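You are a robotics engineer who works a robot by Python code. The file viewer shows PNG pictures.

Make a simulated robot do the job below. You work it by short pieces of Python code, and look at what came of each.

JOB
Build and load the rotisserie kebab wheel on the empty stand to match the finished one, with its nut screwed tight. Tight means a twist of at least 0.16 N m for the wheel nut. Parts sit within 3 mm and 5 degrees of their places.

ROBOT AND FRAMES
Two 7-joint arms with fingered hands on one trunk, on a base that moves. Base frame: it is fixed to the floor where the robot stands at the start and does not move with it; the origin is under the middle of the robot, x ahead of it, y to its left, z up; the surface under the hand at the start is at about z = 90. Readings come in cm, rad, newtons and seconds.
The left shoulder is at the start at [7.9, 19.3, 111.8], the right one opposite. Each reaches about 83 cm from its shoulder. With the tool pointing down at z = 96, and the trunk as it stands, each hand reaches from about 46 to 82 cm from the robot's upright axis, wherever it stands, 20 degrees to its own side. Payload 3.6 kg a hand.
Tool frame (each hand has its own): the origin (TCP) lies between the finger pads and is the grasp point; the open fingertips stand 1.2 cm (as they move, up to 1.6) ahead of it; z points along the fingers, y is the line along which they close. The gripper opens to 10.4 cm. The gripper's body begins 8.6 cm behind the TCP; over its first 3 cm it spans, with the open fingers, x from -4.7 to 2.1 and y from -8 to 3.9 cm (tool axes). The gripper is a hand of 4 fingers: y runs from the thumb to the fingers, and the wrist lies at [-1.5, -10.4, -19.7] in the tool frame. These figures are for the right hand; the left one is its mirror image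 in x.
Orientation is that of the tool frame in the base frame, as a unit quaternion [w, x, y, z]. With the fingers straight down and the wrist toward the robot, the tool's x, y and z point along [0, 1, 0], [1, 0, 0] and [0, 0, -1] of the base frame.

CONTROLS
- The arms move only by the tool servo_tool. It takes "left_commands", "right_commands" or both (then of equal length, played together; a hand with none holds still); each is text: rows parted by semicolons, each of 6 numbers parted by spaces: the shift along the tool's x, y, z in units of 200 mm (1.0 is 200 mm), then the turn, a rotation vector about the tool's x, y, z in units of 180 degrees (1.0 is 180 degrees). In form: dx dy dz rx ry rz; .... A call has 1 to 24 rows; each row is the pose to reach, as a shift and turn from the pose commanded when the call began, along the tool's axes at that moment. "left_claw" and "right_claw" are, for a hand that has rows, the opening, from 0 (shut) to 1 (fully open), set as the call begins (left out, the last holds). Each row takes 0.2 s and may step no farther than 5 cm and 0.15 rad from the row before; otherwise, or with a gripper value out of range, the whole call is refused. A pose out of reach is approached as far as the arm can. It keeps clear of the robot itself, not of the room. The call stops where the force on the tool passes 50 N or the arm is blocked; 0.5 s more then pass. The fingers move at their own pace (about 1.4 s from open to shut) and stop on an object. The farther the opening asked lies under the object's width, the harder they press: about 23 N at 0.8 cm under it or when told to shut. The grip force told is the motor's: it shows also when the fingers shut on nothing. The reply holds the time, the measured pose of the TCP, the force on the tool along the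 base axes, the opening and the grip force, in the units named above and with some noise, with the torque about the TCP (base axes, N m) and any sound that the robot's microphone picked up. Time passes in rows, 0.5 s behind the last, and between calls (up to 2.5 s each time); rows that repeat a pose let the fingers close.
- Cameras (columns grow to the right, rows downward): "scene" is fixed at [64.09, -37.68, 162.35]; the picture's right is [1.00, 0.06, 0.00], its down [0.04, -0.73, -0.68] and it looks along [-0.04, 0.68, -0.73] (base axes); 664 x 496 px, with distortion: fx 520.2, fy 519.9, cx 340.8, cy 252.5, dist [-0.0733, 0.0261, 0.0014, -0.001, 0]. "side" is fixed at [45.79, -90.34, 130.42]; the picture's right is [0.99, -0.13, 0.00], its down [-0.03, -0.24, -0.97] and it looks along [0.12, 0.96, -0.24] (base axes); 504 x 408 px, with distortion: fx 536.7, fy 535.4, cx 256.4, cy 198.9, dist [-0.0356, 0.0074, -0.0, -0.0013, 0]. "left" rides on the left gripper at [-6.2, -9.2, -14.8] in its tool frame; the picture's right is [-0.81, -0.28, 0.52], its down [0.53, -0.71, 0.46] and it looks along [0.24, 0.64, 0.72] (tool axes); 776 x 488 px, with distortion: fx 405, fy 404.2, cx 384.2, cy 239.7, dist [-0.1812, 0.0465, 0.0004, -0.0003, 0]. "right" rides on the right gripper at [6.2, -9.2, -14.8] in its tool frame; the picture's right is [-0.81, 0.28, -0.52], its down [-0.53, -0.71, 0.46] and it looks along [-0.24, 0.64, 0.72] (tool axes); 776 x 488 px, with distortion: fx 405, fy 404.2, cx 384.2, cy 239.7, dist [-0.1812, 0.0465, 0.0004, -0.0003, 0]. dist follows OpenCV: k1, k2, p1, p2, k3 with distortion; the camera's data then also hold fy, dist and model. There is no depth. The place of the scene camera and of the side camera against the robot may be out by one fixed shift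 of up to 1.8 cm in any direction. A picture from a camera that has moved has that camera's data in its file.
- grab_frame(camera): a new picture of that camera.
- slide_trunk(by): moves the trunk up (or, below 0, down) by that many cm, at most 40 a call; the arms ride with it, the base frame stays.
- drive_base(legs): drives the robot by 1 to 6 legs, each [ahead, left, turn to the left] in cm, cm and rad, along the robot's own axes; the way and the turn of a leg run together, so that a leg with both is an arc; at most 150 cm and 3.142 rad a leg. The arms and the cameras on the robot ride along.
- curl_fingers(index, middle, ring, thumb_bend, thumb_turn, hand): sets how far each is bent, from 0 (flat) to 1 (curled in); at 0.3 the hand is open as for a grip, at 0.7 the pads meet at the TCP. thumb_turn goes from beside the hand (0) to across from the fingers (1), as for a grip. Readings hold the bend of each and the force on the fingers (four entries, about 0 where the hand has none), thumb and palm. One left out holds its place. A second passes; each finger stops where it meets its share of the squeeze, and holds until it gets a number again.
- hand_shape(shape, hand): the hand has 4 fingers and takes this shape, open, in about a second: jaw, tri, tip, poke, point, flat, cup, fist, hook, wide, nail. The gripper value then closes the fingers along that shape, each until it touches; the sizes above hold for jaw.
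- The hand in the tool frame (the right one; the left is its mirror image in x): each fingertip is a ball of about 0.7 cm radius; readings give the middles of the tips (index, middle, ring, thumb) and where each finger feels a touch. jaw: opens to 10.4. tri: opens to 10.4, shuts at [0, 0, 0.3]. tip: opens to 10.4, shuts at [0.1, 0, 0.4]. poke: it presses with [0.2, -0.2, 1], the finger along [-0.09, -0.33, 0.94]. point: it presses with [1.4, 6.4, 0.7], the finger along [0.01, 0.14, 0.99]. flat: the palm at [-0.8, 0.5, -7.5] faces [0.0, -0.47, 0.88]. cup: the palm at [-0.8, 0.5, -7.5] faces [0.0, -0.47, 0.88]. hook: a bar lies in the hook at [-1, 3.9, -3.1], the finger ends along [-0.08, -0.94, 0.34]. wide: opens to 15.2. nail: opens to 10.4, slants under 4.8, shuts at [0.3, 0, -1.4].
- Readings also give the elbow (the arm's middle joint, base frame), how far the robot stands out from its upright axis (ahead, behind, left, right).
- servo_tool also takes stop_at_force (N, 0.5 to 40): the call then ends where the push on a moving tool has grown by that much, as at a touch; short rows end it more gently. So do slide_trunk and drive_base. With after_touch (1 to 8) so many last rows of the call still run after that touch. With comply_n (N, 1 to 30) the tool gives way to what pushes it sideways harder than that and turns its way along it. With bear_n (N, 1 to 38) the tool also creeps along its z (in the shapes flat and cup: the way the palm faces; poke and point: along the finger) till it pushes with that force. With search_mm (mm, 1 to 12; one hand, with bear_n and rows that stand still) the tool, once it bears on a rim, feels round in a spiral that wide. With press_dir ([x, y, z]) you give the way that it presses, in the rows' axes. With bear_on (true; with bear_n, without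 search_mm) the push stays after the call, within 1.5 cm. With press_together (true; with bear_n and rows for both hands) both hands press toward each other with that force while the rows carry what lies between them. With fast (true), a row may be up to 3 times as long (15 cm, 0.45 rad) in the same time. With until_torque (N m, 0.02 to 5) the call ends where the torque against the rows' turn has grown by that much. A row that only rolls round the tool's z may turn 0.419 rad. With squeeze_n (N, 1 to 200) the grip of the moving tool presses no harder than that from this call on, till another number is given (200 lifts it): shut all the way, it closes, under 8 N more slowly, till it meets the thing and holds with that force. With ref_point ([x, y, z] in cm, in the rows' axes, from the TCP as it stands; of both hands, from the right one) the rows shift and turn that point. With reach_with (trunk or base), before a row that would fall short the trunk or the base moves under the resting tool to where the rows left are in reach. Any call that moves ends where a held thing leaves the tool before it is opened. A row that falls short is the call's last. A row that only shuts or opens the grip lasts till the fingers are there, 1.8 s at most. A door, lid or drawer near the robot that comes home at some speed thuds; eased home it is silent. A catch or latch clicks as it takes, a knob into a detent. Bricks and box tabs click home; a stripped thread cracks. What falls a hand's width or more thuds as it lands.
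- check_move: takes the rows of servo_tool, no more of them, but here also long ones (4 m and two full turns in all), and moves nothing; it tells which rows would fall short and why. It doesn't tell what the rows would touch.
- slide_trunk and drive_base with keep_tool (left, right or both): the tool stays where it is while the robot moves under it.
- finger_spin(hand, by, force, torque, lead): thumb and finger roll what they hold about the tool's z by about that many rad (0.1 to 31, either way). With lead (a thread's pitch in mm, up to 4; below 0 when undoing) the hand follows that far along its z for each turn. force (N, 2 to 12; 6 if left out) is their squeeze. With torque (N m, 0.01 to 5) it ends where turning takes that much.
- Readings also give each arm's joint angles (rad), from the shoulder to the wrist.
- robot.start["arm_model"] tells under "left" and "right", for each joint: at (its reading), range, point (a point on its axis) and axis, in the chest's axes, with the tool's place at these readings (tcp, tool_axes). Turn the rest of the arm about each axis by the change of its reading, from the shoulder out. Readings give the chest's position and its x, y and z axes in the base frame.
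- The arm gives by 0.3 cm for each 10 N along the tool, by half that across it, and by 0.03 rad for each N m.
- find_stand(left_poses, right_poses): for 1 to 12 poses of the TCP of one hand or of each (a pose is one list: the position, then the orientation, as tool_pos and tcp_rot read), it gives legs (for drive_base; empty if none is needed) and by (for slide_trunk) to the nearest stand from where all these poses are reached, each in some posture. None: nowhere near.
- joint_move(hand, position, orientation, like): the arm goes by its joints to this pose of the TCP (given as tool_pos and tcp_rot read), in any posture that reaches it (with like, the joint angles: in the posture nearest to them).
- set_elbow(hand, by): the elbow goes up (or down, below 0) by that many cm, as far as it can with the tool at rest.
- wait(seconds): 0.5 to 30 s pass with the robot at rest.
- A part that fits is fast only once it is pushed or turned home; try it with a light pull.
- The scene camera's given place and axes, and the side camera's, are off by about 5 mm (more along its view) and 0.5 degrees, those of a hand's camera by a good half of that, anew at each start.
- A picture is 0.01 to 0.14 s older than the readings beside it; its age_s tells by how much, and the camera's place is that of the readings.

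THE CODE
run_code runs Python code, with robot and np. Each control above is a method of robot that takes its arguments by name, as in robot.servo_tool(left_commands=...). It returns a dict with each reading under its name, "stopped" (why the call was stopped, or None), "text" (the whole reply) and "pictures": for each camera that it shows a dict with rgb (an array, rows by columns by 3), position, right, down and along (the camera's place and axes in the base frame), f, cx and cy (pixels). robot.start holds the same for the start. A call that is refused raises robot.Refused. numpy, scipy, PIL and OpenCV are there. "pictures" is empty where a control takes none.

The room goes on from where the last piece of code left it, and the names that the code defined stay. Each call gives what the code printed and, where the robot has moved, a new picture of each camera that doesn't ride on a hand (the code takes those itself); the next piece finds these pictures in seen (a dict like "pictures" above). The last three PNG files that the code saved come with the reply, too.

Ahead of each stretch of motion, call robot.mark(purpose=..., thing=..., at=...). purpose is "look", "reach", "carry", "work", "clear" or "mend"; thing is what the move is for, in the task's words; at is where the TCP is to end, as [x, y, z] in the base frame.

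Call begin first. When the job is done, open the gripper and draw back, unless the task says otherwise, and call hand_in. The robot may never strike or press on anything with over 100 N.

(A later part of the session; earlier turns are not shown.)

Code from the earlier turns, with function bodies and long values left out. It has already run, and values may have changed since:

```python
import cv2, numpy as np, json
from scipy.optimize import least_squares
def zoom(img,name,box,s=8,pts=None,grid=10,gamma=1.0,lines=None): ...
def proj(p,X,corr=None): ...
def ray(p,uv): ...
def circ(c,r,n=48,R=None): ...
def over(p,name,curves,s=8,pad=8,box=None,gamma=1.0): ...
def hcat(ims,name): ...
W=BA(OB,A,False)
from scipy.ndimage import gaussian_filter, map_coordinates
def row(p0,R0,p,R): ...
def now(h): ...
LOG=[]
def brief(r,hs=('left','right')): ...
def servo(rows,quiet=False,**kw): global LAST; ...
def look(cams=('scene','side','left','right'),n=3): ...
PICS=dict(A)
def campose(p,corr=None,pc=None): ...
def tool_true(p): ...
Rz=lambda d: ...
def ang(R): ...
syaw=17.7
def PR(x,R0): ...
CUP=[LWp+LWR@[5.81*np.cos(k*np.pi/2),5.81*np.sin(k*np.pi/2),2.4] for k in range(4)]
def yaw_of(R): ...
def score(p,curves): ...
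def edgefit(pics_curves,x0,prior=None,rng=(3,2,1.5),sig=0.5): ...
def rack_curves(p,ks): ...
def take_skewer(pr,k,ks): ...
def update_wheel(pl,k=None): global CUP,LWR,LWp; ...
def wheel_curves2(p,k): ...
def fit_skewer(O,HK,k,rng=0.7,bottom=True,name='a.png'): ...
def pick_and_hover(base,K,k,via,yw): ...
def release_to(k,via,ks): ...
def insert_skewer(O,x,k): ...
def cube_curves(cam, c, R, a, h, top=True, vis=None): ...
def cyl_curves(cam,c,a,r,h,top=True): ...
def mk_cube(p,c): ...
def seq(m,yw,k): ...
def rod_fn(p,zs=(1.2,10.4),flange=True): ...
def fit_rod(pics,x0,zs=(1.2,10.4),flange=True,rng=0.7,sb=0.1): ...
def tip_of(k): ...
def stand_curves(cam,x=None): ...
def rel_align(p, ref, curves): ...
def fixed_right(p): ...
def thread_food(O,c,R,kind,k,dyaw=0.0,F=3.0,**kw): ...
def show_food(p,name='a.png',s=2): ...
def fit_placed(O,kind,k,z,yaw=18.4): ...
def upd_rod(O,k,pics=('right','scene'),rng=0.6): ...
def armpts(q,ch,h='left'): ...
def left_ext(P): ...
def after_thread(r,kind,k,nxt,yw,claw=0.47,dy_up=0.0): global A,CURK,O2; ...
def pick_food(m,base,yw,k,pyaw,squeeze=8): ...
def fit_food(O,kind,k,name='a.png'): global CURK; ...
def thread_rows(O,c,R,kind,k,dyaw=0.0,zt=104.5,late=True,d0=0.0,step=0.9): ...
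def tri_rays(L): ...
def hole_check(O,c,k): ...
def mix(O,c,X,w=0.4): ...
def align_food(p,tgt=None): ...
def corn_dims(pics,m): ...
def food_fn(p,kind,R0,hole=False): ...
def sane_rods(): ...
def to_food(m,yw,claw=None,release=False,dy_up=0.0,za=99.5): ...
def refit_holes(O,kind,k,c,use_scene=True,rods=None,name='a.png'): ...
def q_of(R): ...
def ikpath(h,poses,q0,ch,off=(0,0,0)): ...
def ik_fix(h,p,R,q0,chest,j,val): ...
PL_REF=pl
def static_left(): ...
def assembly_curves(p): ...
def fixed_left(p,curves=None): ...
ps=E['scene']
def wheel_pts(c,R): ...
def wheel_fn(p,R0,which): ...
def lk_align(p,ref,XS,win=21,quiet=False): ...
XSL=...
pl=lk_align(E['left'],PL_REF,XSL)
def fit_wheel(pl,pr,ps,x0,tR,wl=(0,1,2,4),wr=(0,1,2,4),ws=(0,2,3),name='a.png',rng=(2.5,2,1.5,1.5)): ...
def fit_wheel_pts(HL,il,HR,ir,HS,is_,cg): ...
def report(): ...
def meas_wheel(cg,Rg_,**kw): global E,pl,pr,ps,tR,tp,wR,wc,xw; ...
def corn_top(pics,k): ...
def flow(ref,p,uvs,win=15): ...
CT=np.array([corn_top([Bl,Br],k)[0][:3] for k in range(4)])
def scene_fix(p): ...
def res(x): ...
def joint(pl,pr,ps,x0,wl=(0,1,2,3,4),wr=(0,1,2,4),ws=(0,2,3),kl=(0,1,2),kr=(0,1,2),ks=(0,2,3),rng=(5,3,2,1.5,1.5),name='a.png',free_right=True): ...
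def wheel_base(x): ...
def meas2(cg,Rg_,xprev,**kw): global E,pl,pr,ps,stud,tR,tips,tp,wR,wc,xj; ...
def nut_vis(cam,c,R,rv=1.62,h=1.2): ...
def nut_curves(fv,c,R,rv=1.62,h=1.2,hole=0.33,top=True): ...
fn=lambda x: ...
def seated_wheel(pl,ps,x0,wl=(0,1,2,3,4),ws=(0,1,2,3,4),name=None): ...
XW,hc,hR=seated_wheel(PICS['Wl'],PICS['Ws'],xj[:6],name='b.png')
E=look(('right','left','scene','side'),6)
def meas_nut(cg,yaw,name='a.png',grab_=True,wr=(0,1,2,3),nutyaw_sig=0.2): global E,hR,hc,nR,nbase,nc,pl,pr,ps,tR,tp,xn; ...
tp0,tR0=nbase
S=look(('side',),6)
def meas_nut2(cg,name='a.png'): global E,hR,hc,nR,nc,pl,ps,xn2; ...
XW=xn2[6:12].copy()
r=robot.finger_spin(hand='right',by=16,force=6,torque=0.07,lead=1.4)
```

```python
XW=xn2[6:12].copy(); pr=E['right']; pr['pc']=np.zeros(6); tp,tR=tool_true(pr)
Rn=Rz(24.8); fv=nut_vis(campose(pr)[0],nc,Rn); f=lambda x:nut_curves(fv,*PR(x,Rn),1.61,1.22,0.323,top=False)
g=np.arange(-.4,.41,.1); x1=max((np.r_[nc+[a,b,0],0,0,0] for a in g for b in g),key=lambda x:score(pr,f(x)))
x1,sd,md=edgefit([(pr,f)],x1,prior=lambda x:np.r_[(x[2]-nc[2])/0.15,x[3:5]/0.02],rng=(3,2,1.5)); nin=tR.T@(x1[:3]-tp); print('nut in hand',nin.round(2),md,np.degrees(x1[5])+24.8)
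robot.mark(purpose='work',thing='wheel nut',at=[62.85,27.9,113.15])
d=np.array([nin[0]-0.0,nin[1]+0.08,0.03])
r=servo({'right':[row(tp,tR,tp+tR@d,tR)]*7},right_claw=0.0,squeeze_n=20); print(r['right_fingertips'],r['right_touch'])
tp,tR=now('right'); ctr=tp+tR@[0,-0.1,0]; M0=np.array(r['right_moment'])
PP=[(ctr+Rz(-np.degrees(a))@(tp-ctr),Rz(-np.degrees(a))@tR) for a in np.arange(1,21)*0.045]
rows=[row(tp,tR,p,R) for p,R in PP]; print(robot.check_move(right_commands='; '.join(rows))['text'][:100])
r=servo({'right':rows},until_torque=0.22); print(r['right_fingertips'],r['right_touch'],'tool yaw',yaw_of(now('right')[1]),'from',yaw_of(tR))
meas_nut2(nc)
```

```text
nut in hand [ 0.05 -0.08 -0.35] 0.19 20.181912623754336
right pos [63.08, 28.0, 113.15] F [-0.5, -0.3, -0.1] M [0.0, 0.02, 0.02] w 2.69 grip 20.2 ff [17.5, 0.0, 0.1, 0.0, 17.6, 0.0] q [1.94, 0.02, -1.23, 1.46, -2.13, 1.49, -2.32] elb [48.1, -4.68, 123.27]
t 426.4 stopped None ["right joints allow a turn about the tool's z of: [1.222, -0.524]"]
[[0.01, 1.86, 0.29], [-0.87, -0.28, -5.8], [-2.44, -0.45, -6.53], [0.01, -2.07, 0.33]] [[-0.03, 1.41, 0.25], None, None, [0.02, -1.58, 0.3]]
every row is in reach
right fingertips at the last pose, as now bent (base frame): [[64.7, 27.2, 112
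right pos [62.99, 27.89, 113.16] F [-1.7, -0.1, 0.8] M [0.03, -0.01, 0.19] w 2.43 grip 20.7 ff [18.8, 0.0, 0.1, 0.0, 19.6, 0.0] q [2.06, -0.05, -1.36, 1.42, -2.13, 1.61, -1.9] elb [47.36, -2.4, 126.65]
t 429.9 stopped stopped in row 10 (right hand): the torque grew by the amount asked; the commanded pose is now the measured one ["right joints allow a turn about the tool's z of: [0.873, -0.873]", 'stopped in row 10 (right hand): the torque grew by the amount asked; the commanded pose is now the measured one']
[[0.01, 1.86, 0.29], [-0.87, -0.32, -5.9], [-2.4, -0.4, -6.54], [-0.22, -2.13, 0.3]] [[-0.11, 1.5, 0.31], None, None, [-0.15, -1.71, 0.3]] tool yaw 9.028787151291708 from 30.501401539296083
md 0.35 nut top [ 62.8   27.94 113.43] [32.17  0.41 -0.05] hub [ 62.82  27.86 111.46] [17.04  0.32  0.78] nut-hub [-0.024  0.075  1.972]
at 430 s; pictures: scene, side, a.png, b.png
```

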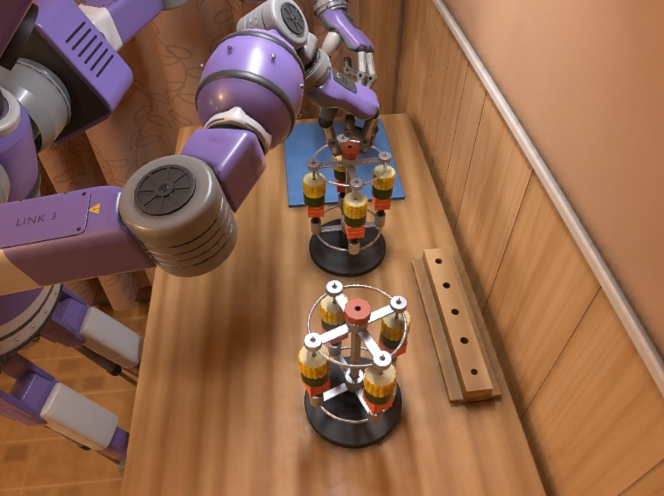

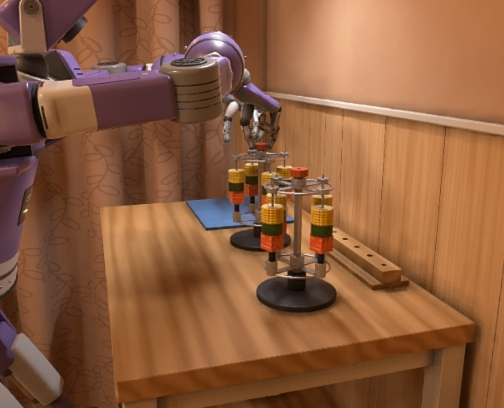

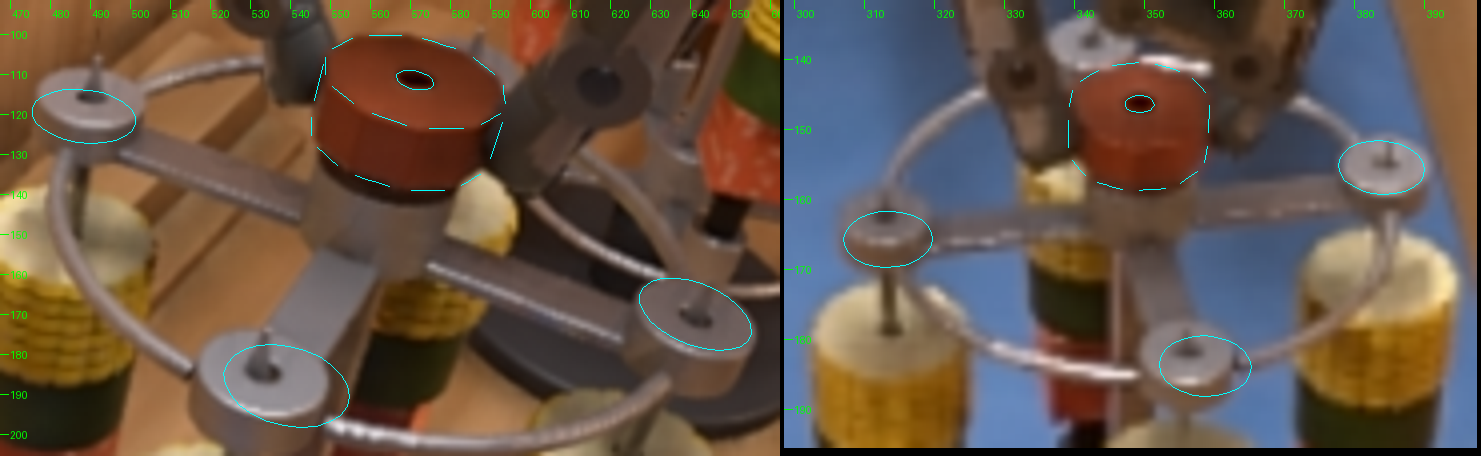

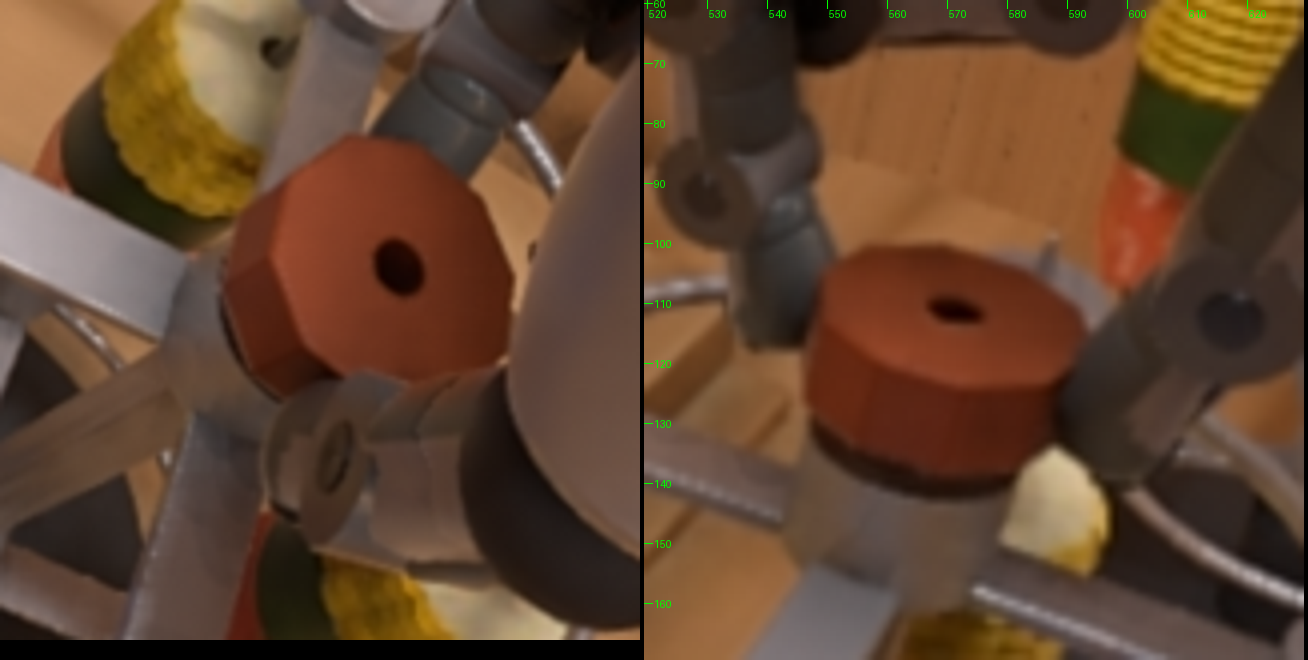

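```python
Ms=[]
for i in range(3):
    r=robot.wait(seconds=0.5); LAST=r; Ms.append(r['right_moment']); print(r['right_moment'],r['right_ft_force'],r['right_fingertips'][0],r['right_fingertips'][3])
print('free readings',np.round([L['right_moment'][2] for L in LOG[-14:-1]],2), np.mean([L['right_moment'][2] for L in LOG[-60:-4]]).round(3))
def wheel_search(pl,ps):
    R0=Rz(18.4)
    def wf(x,which):
        c,R=PR(x,R0); P=wheel_pts(c,R); return [(circ(P[i],1.0,24,R),0) for i in which]
    sc=lambda x:score(pl,wf(x,(0,1,2)))+score(ps,wf(x,(0,2,3)))
    x=max((np.r_[62.82+a,27.92+b,111.71,0,0,np.radians(y)] for a in (-.2,-.1,0,.1,.2) for b in (-.2,-.1,0,.1,.2) for y in np.arange(-14,6,0.7)),key=sc)
    return x
XW=wheel_search(pl,ps); meas_nut2(nc)
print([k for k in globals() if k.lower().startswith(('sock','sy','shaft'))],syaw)
```

```text
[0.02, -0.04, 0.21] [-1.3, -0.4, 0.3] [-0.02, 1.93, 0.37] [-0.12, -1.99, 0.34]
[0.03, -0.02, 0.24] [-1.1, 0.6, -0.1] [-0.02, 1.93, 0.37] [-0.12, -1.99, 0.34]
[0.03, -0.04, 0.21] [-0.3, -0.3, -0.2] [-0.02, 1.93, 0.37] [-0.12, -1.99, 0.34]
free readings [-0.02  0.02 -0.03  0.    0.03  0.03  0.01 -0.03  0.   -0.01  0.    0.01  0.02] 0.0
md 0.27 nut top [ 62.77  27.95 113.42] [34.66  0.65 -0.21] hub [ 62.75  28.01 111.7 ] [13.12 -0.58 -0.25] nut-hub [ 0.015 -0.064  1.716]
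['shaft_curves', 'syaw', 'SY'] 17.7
at 431 s; pictures: scene, side, a.png, b.png
```

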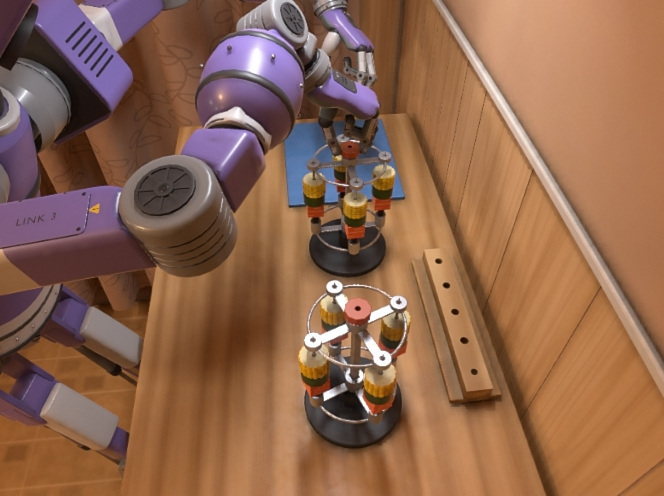

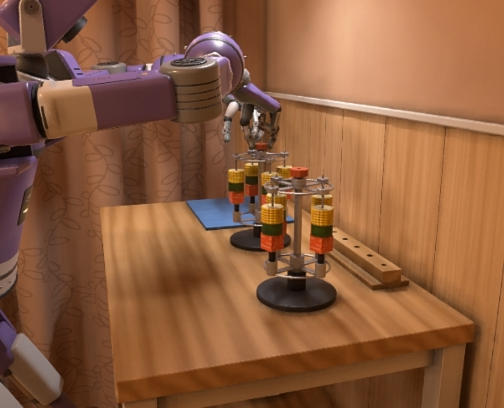

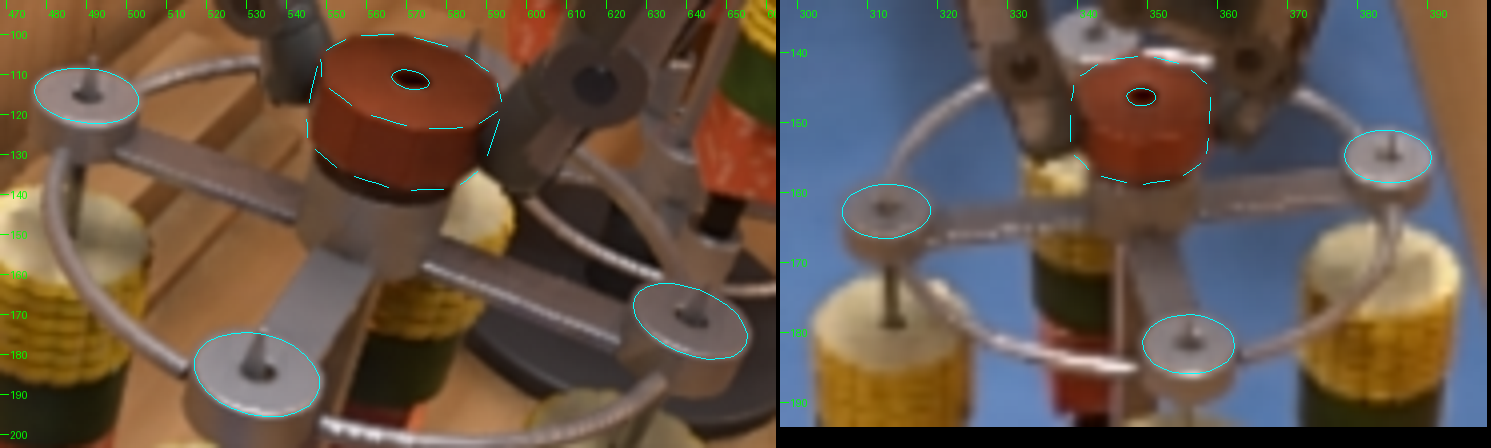

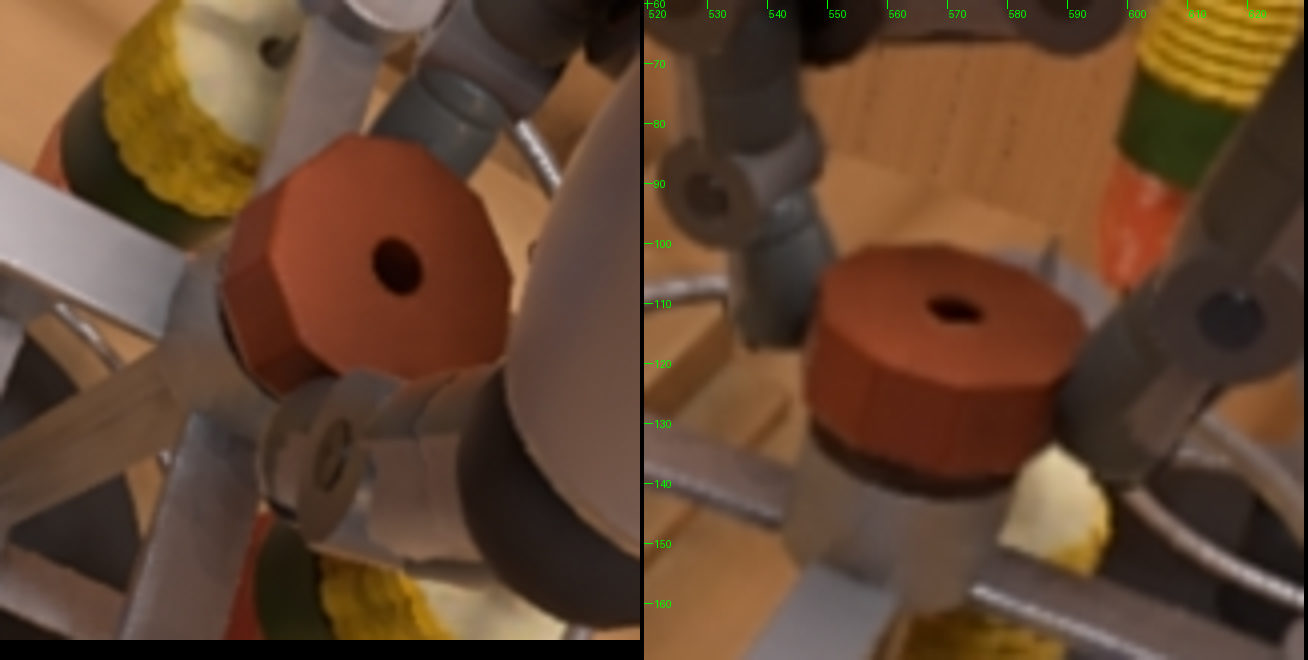

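```python
ims=[]
for k in ['scene','left','right','Bl','Br','Cl','Cr','Dl','Fl','Fr','Gr']:
    p=PICS[k]; uv=proj(p,W['stand'])[0]; dist=np.linalg.norm(W['stand']-campose(p)[0])
    if 20<uv[0]<p['rgb'].shape[1]-20 and 20<uv[1]<p['rgb'].shape[0]-20 and (W['stand']-campose(p)[0])@p['along']>0:
        hw=int(2.2*p['f']/dist); print(k,uv.round(),round(dist,1))
        sqc=[W['stand']+Rz(17.7)@[a*0.54,b*0.54,0] for a,b in [(1,1),(-1,1),(-1,-1),(1,-1),(1,1)]]
        ims.append(zoom(p,None,(uv[0]-hw,uv[1]-hw,uv[0]+hw,uv[1]+hw),max(3,int(130/hw)),lines=[proj(p,np.array(sqc))],gamma=0.55,grid=0))
hcat(ims[:6],'a.png')
if len(ims)>6: hcat(ims[6:],'b.png')
print(CUP)
```

```text
scene [347. 231.] 94.7
left [527. 166.] 51.2
right [120. 107.] 54.6
Bl [545. 207.] 59.0
Br [117. 157.] 62.1
Fl [550. 261.] 37.7
[array([68.467, 29.782, 98.161]), array([61.111, 33.44 , 98.074]), array([57.451, 26.084, 98.192]), array([64.808, 22.426, 98.279])]
at 431 s; pictures: a.png
```

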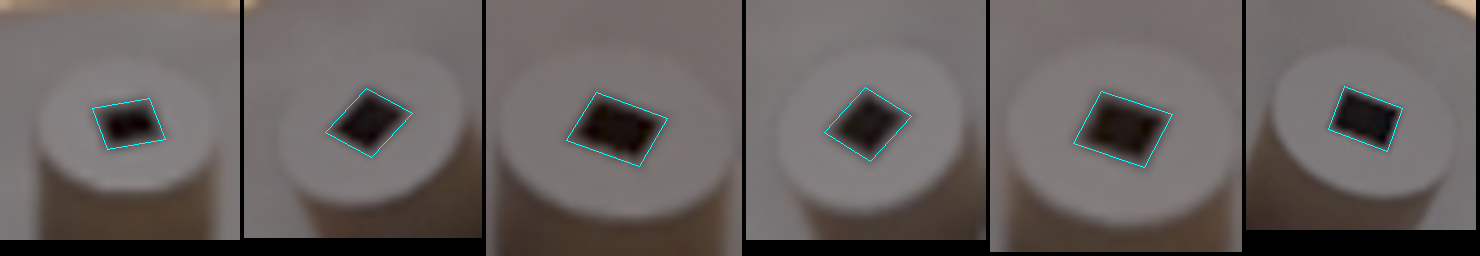

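```python
def sock_fit(p):
    uv=proj(p,W['stand'])[0]; dist=np.linalg.norm(W['stand']-campose(p)[0]); hw=int(np.ceil(1.0*p['f']/dist))+1; u0,v0=np.round(uv).astype(int)
    G=p['rgb'][v0-hw:v0+hw+1,u0-hw:u0+hw+1].astype(float).mean(2); ss=6
    gu=(np.arange((2*hw+1)*ss)+0.5)/ss-0.5; U,V=np.meshgrid(u0-hw+gu,v0-hw+gu); o,d=ray(p,np.c_[U.ravel(),V.ravel()]); P=o+d*((W['stand'][2]-o[2])/d[:,2])[:,None]-W['stand']
    msk=(np.hypot(P[:,0],P[:,1])<1.3).reshape(U.shape)[ss//2::ss,ss//2::ss]
    def res(x):
        Q=(P[:,:2]-x[:2])@Rz(x[2])[:2,:2]; m=1/(1+np.exp(np.clip((np.abs(Q).max(1)-x[3]/2)/0.01,-30,30)))
        m=gaussian_filter(m.reshape(U.shape),abs(x[4])*ss).reshape(2*hw+1,ss,2*hw+1,ss).mean((1,3))
        lin=x[5]**2.2*(1-m)+abs(x[6])**2.2*m
        return ((lin**(1/2.2))-G)[msk]
    s=least_squares(res,[0,0,17.7,1.06,0.6,np.median(G[msk]),G.min()+1],x_scale=[.05,.05,2,.05,.1,3,3]); return s.x
for k in ['scene','left','right','Bl','Br','Fl']: print(k,sock_fit(PICS[k]).round(2))
# skewer ring's yaw now, from the corn tops, and cube yaws
pr=E['right']; 
def ring_fit(pl,ps,y0):
    cen_=np.r_[CT[:,:2].mean(0),0]
    f=lambda x,ks:[(circ(cen_+np.r_[x[:2],0]+Rz(np.degrees(x[2]))@(CT[k]-cen_),1.78,40),0) for k in ks]
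    x=max((np.r_[a,b,np.radians(y)] for a in (-.15,0,.15) for b in (-.15,0,.15) for y in np.arange(-9,4,0.7)),key=lambda x:score(pl,f(x,(0,1,2)))+score(ps,f(x,(0,2,3))))
    x,sd,md=edgefit([(pl,lambda x:f(x,(0,1,2))),(ps,lambda x:f(x,(0,2,3)))],x,rng=(2.5,2,1.5)); return x[:2].round(2),round(18.42+np.degrees(x[2]),2),md
print('skewer ring',ring_fit(pl,ps,0))
hcat([zoom(pl,None,(440,90,680,340),4,grid=0),zoom(pr,None,(170,170,480,488),3,grid=0)],'a.png')
```

```text
scene [-0.   -0.   17.92  1.17  0.38 75.26  0.81]
left [ 0.02 -0.01 17.87  1.14  0.51 66.74  2.4 ]
right [ 0.01  0.   17.79  1.13  0.48 62.96  1.73]
Bl [-0.01  0.01 17.86  1.15  0.52 73.28  3.61]
Br [ 0.01  0.   17.59  1.15  0.49 69.33  3.23]
Fl [ 0.   -0.   17.17  1.13  0.48 67.54  2.66]
skewer ring (array([-0.02,  0.14]), np.float64(12.79), 0.28)
at 431 s; pictures: a.png
```

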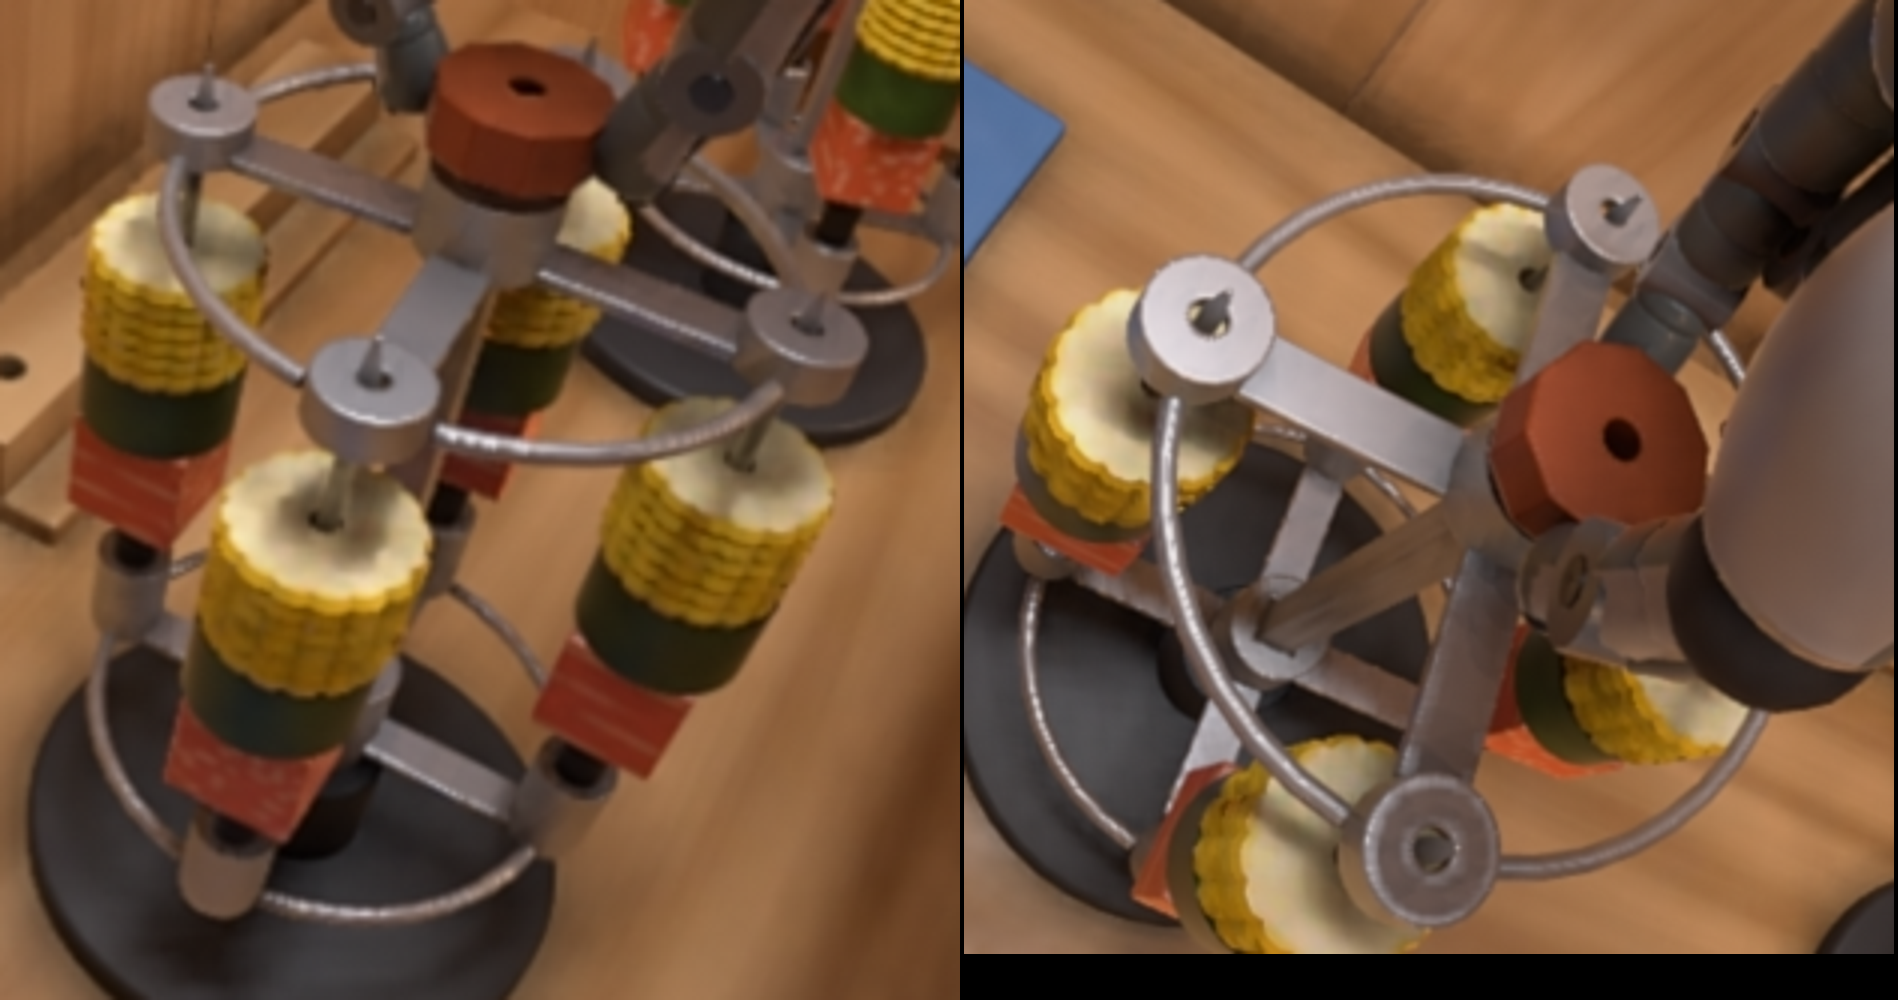

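```python
nut_yaw0=None
def nut_rel(E):
    # yaw of the nut against the top wheel, both from the right camera
    pr=E['right']; pr['pc']=np.zeros(6); tp,tR=tool_true(pr); c0=tp+tR@[0.0,-0.1,-0.33]; cam=campose(pr)[0]
    msc=lambda cv:np.mean([score(pr,[c]) for c in cv]); g=np.arange(-.3,.31,.1)
    c0=max((c0+[a,b,0] for a in g for b in g),key=lambda c:score(pr,[(circ(c,0.323,20),0)]))
    y0=max(np.arange(0,36,1.5),key=lambda y:msc(nut_curves(nut_vis(cam,c0,Rz(y)),c0,Rz(y),1.61,1.22,0.323,top=True))); Rn=Rz(y0); fv=nut_vis(cam,c0,Rn)
    f=lambda x:nut_curves(fv,*PR(x,Rn),1.61,1.22,0.323,top=True)
    x1,sd,md=edgefit([(pr,f)],np.r_[c0,0,0,0],prior=lambda x:np.r_[(x[2]-c0[2])/0.15,x[3:5]/0.01],rng=(2.5,2,1.5)); yn=y0+np.degrees(x1[5])
    wf=lambda x:[(circ(P_,1.0,24),0) for P_ in wheel_pts(x[:3],Rz(np.degrees(x[3])))[:3]]
    xw_=max((np.r_[x1[:3]+[a,b,-1.72],np.radians(y)] for a in(-.1,0,.1) for b in (-.1,0,.1) for y in np.arange(10,23,0.7)),key=lambda x:score(pr,wf(x)))
    xw_,sd,md2=edgefit([(pr,wf)],xw_,rng=(3,2,1.5)); yw_=np.degrees(xw_[3]); print('nut yaw',round(yn,1),'wheel yaw',round(yw_,1),'nut-wheel',round((yn-yw_)%36,1),md,md2); return yn-yw_
nr0=nut_rel(E)
tp,tR=now('right'); ctr=tp+tR@[-0.05,-0.08,0]
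PP=[(ctr+Rz(a)@(tp-ctr)+np.array([0.05,-0.03,0])*a/6,Rz(a)@tR) for a in (1.2,2.4,3.6,4.8,6.0)]
robot.mark(purpose='work',thing='wheel nut',at=PP[-1][0].tolist())
r=servo({'right':[row(tp,tR,p,R) for p,R in PP]},until_torque=0.3); print(r['right_fingertips'])
E=look(('right','left','scene'),6); XW=wheel_search(lk_align(E['left'],PL_REF,XSL,quiet=True),scene_fix(E['scene'])); meas_nut2(nc); print('skewer ring',ring_fit(pl,ps,0)); nr1=nut_rel(E)
```

```text
nut yaw 35.3 wheel yaw 13.4 nut-wheel 21.9 0.12 0.31
right pos [62.86, 27.81, 113.12] F [-1.1, -2.9, 0.4] M [0.0, 0.04, 0.18] w 2.4 grip 19.6 ff [16.8, 0.0, 0.0, 0.1, 18.7, 0.1] q [2.09, -0.01, -1.41, 1.44, -2.06, 1.51, -1.97] elb [47.58, -3.83, 127.21]
t 432.6 stopped None ["right joints allow a turn about the tool's z of: [0.873, -0.698]"]
[[0.02, 1.75, 0.42], [-0.87, -0.32, -5.9], [-2.4, -0.4, -6.54], [0.17, -2.17, 0.32]]
md 0.31 nut top [ 62.81  27.99 113.44] [34.21  0.84 -0.23] hub [ 62.79  28.04 111.73] [13.18 -0.44 -0.41] nut-hub [ 0.023 -0.048  1.715]
skewer ring (array([0.01, 0.16]), np.float64(13.03), 0.26)
nut yaw 34.5 wheel yaw 13.5 nut-wheel 21.0 0.14 0.26
at 433 s; pictures: scene, side, a.png, b.png
```

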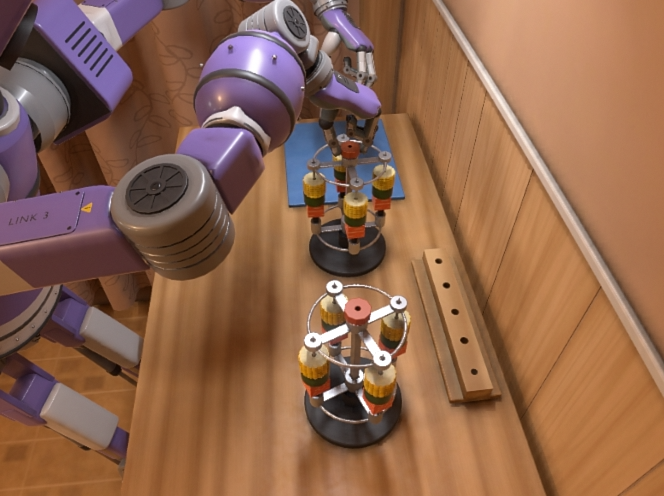

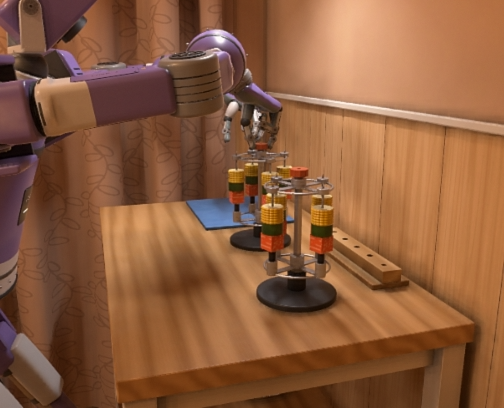

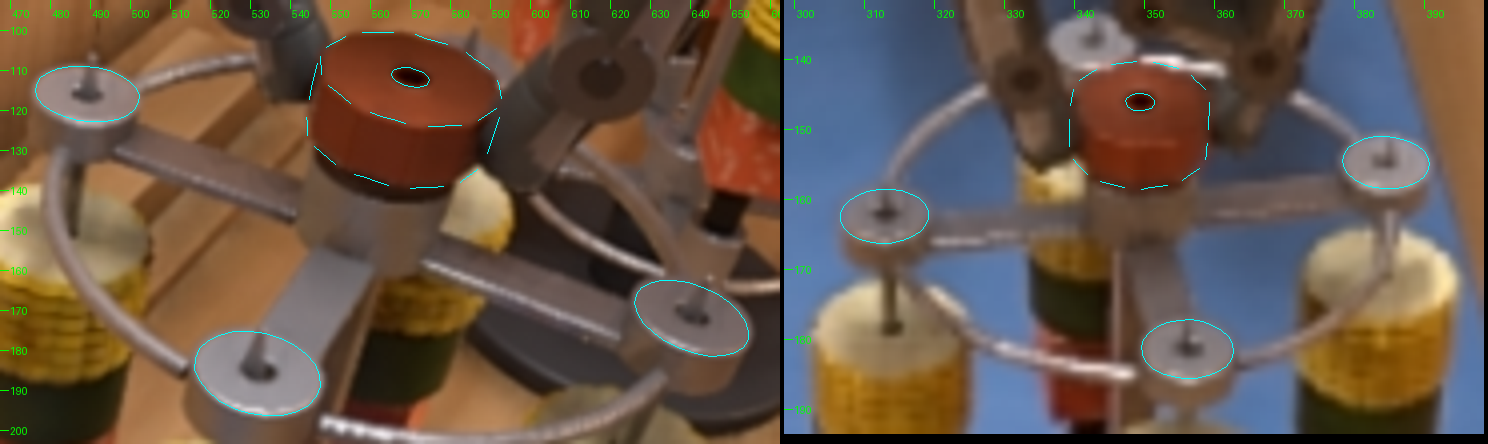

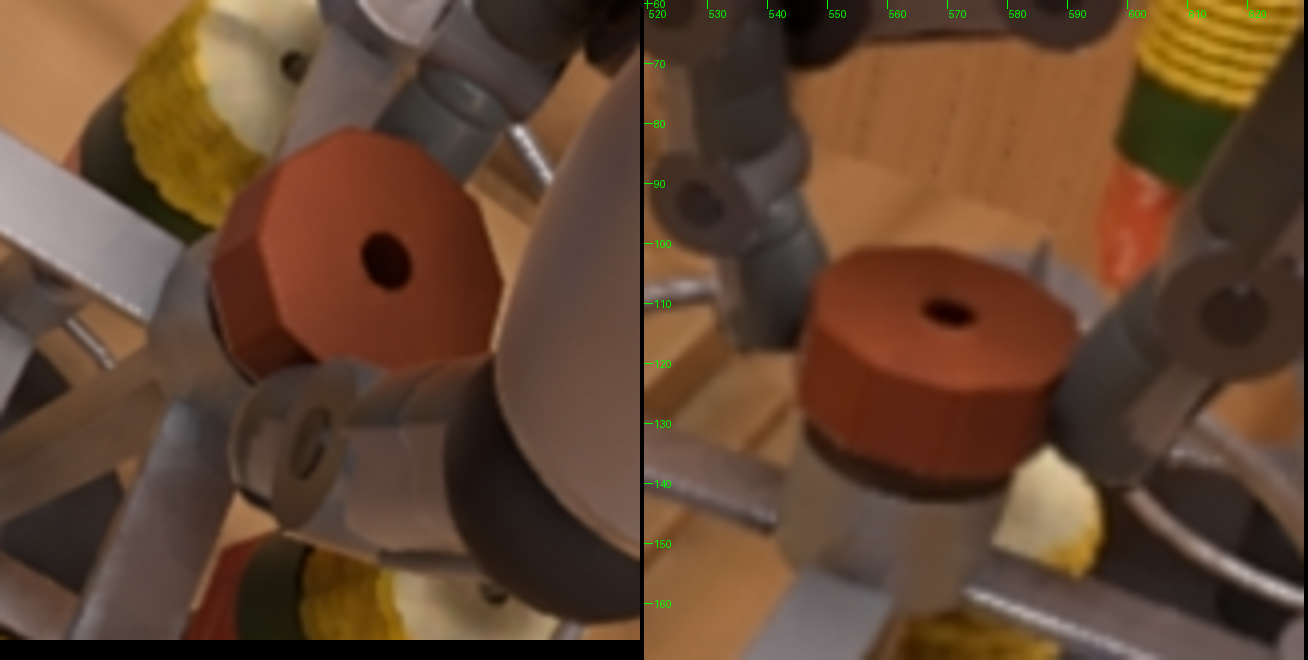

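```python
def state():
    global E,XW
    E=look(('right','left','scene'),6); XW=wheel_search(lk_align(E['left'],PL_REF,XSL,quiet=True),scene_fix(E['scene'])); meas_nut2(nc); print('skewer ring',ring_fit(pl,ps,0)); return nut_rel(E)
for i in range(2):
    r=robot.wait(seconds=1.0); LAST=r; print(r['right_moment'],r['right_ft_force'],r['right_fingertips'][0],r['right_fingertips'][3])
state()
```

```text
[0.03, 0.0, 0.16] [-2.1, -1.4, 0.2] [-0.06, 1.89, 0.41] [0.12, -2.12, 0.28]
[-0.02, -0.03, 0.1] [-1.4, -1.1, -0.3] [-0.06, 1.89, 0.41] [0.12, -2.12, 0.28]
md 0.27 nut top [ 62.81  27.95 113.43] [31.48  0.48 -0.12] hub [ 62.79  28.02 111.72] [13.49 -0.47 -0.29] nut-hub [ 0.022 -0.066  1.715]
skewer ring (array([0.01, 0.14]), np.float64(13.3), 0.27)
nut yaw 35.2 wheel yaw 13.8 nut-wheel 21.5 0.15 0.23
at 435 s; pictures: scene, side, a.png, b.png
```

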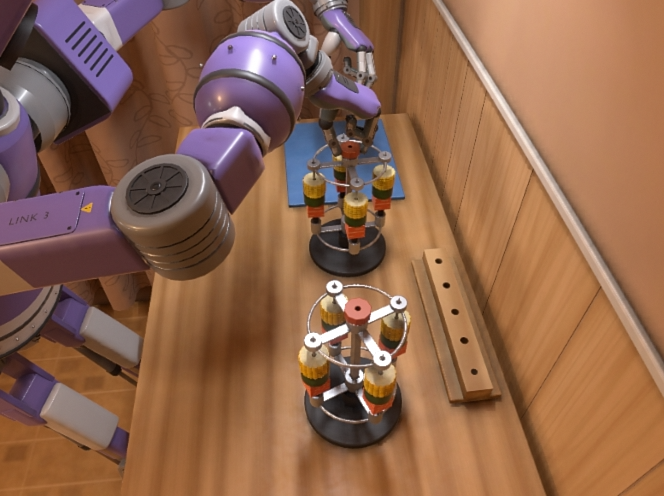

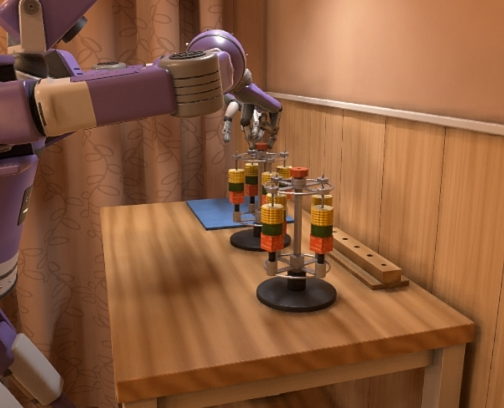

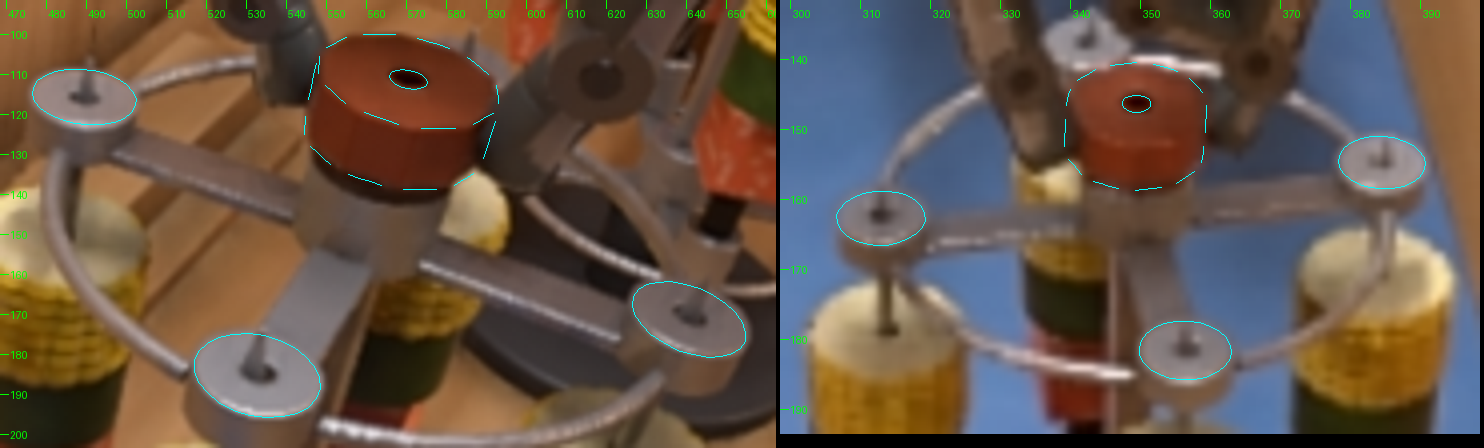

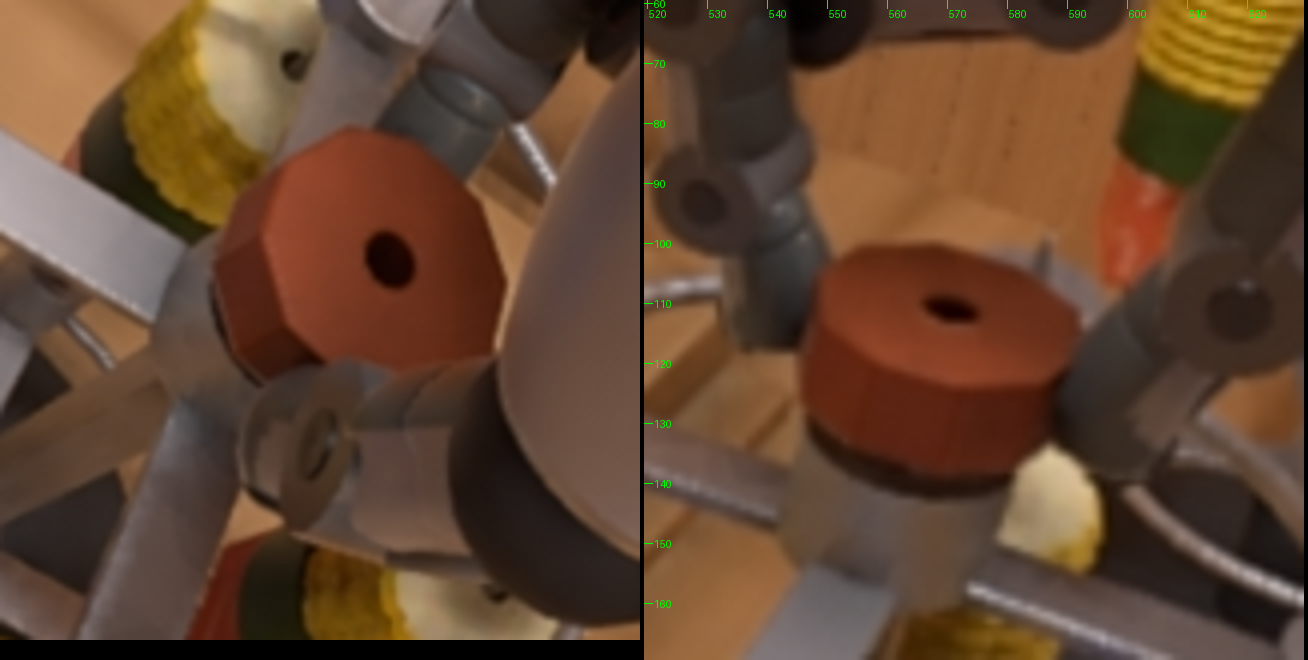

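```python
for i in range(3):
    r=robot.wait(seconds=1.0); LAST=r; print(r['right_moment'],r['right_ft_force'],r['right_fingertips'][0],r['right_fingertips'][3])
state()
```

```text
[-0.02, -0.01, 0.12] [-1.1, -0.3, 0.1] [-0.06, 1.89, 0.41] [0.12, -2.12, 0.28]
[0.01, 0.0, 0.1] [-0.8, -0.2, -0.1] [-0.06, 1.89, 0.41] [-0.02, -2.05, 0.29]
[0.01, 0.0, 0.09] [-1.0, -0.2, 0.5] [-0.06, 1.89, 0.41] [-0.02, -2.05, 0.29]
md 0.27 nut top [ 62.82  27.95 113.42] [33.98  0.51  0.04] hub [ 62.8   28.03 111.71] [13.89 -0.44 -0.22] nut-hub [ 0.025 -0.081  1.713]
skewer ring (array([0.02, 0.15]), np.float64(13.65), 0.28)
nut yaw 35.8 wheel yaw 14.1 nut-wheel 21.8 0.16 0.2
at 438 s; pictures: scene, side, a.png, b.png
```

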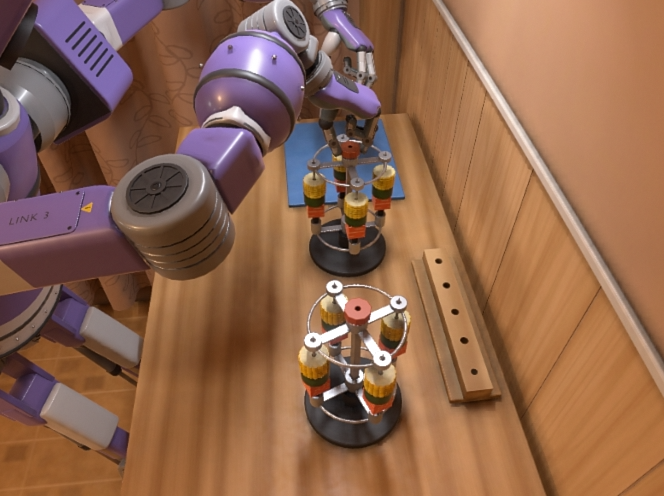

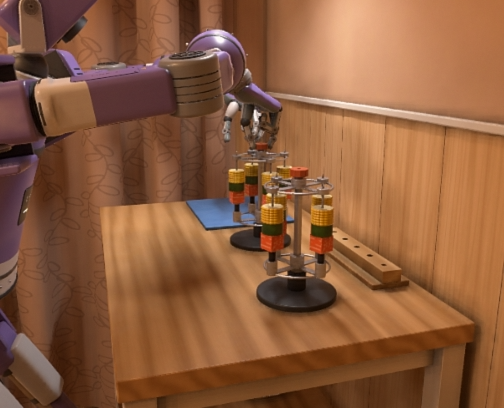

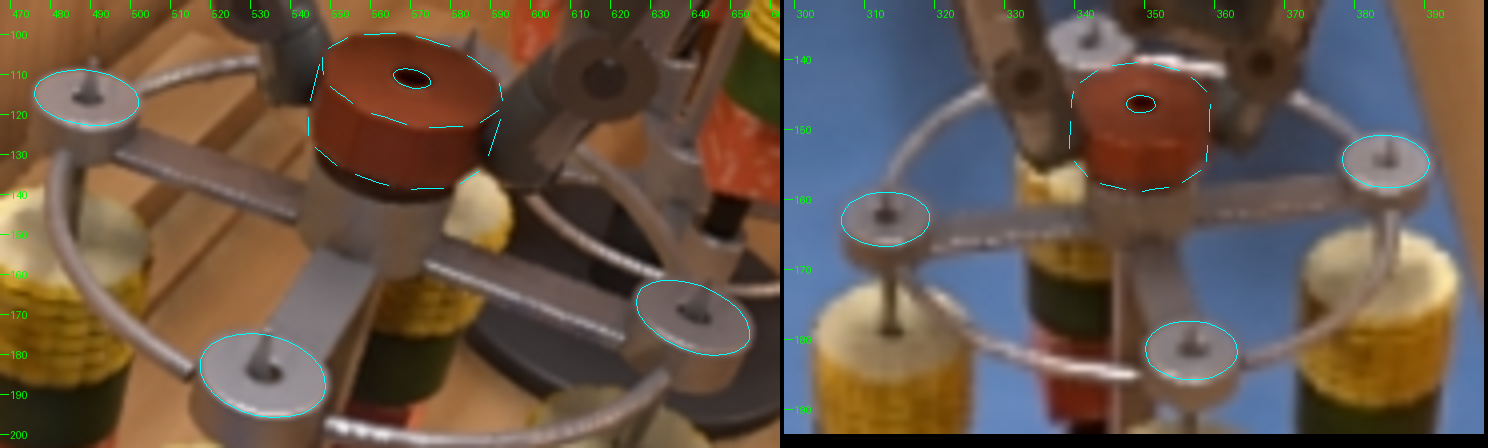

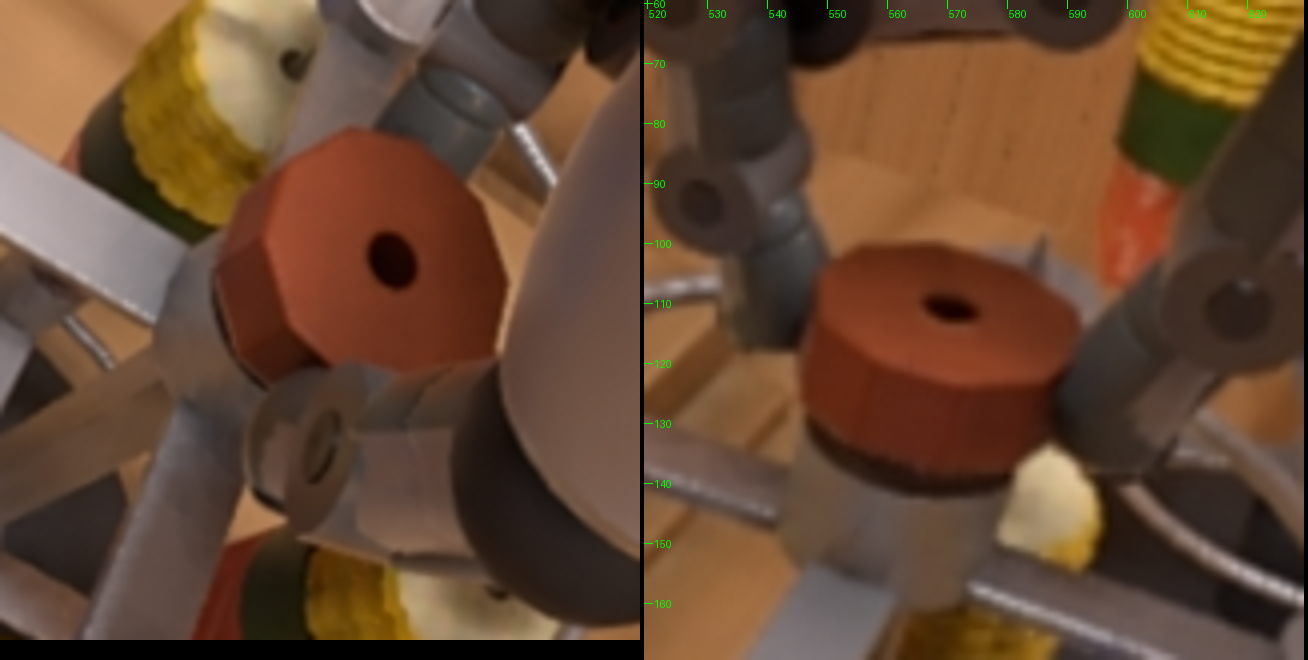

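```python
tp,tR=now('right'); ctr=tp+tR@[-0.02,-0.08,0]
PP=[(ctr+Rz(a)@(tp-ctr),Rz(a)@tR) for a in np.arange(1,9)*0.75]
robot.mark(purpose='work',thing='wheel nut',at=PP[-1][0].tolist())
r=servo({'right':[row(tp,tR,p,R) for p,R in PP+PP[-1:]*8]},until_torque=0.17); print(r['right_fingertips'])
state()
```

```text
right pos [62.89, 27.86, 113.13] F [0.7, -0.8, 0.3] M [-0.02, -0.02, -0.03] w 2.58 grip 19.5 ff [18.4, 0.1, 0.0, 0.1, 18.3, 0.0] q [2.08, 0.02, -1.4, 1.45, -2.05, 1.46, -2.07] elb [47.58, -4.57, 127.24]
t 440.9 stopped None ["right joints allow a turn about the tool's z of: [1.047, -0.698]"]
[[0.43, 1.96, 0.39], [-0.87, -0.32, -5.9], [-2.4, -0.4, -6.54], [0.18, -2.0, 0.31]]
md 0.31 nut top [ 62.77  28.26 113.45] [40.64 -0.35 -0.22] hub [ 62.76  28.26 111.7 ] [21.58 -0.6  -1.03] nut-hub [ 0.011 -0.001  1.751]
skewer ring (array([-0.02,  0.4 ]), np.float64(21.52), 0.34)
nut yaw 43.7 wheel yaw 21.9 nut-wheel 21.8 0.16 0.17
at 441 s; pictures: scene, side, a.png, b.png
```

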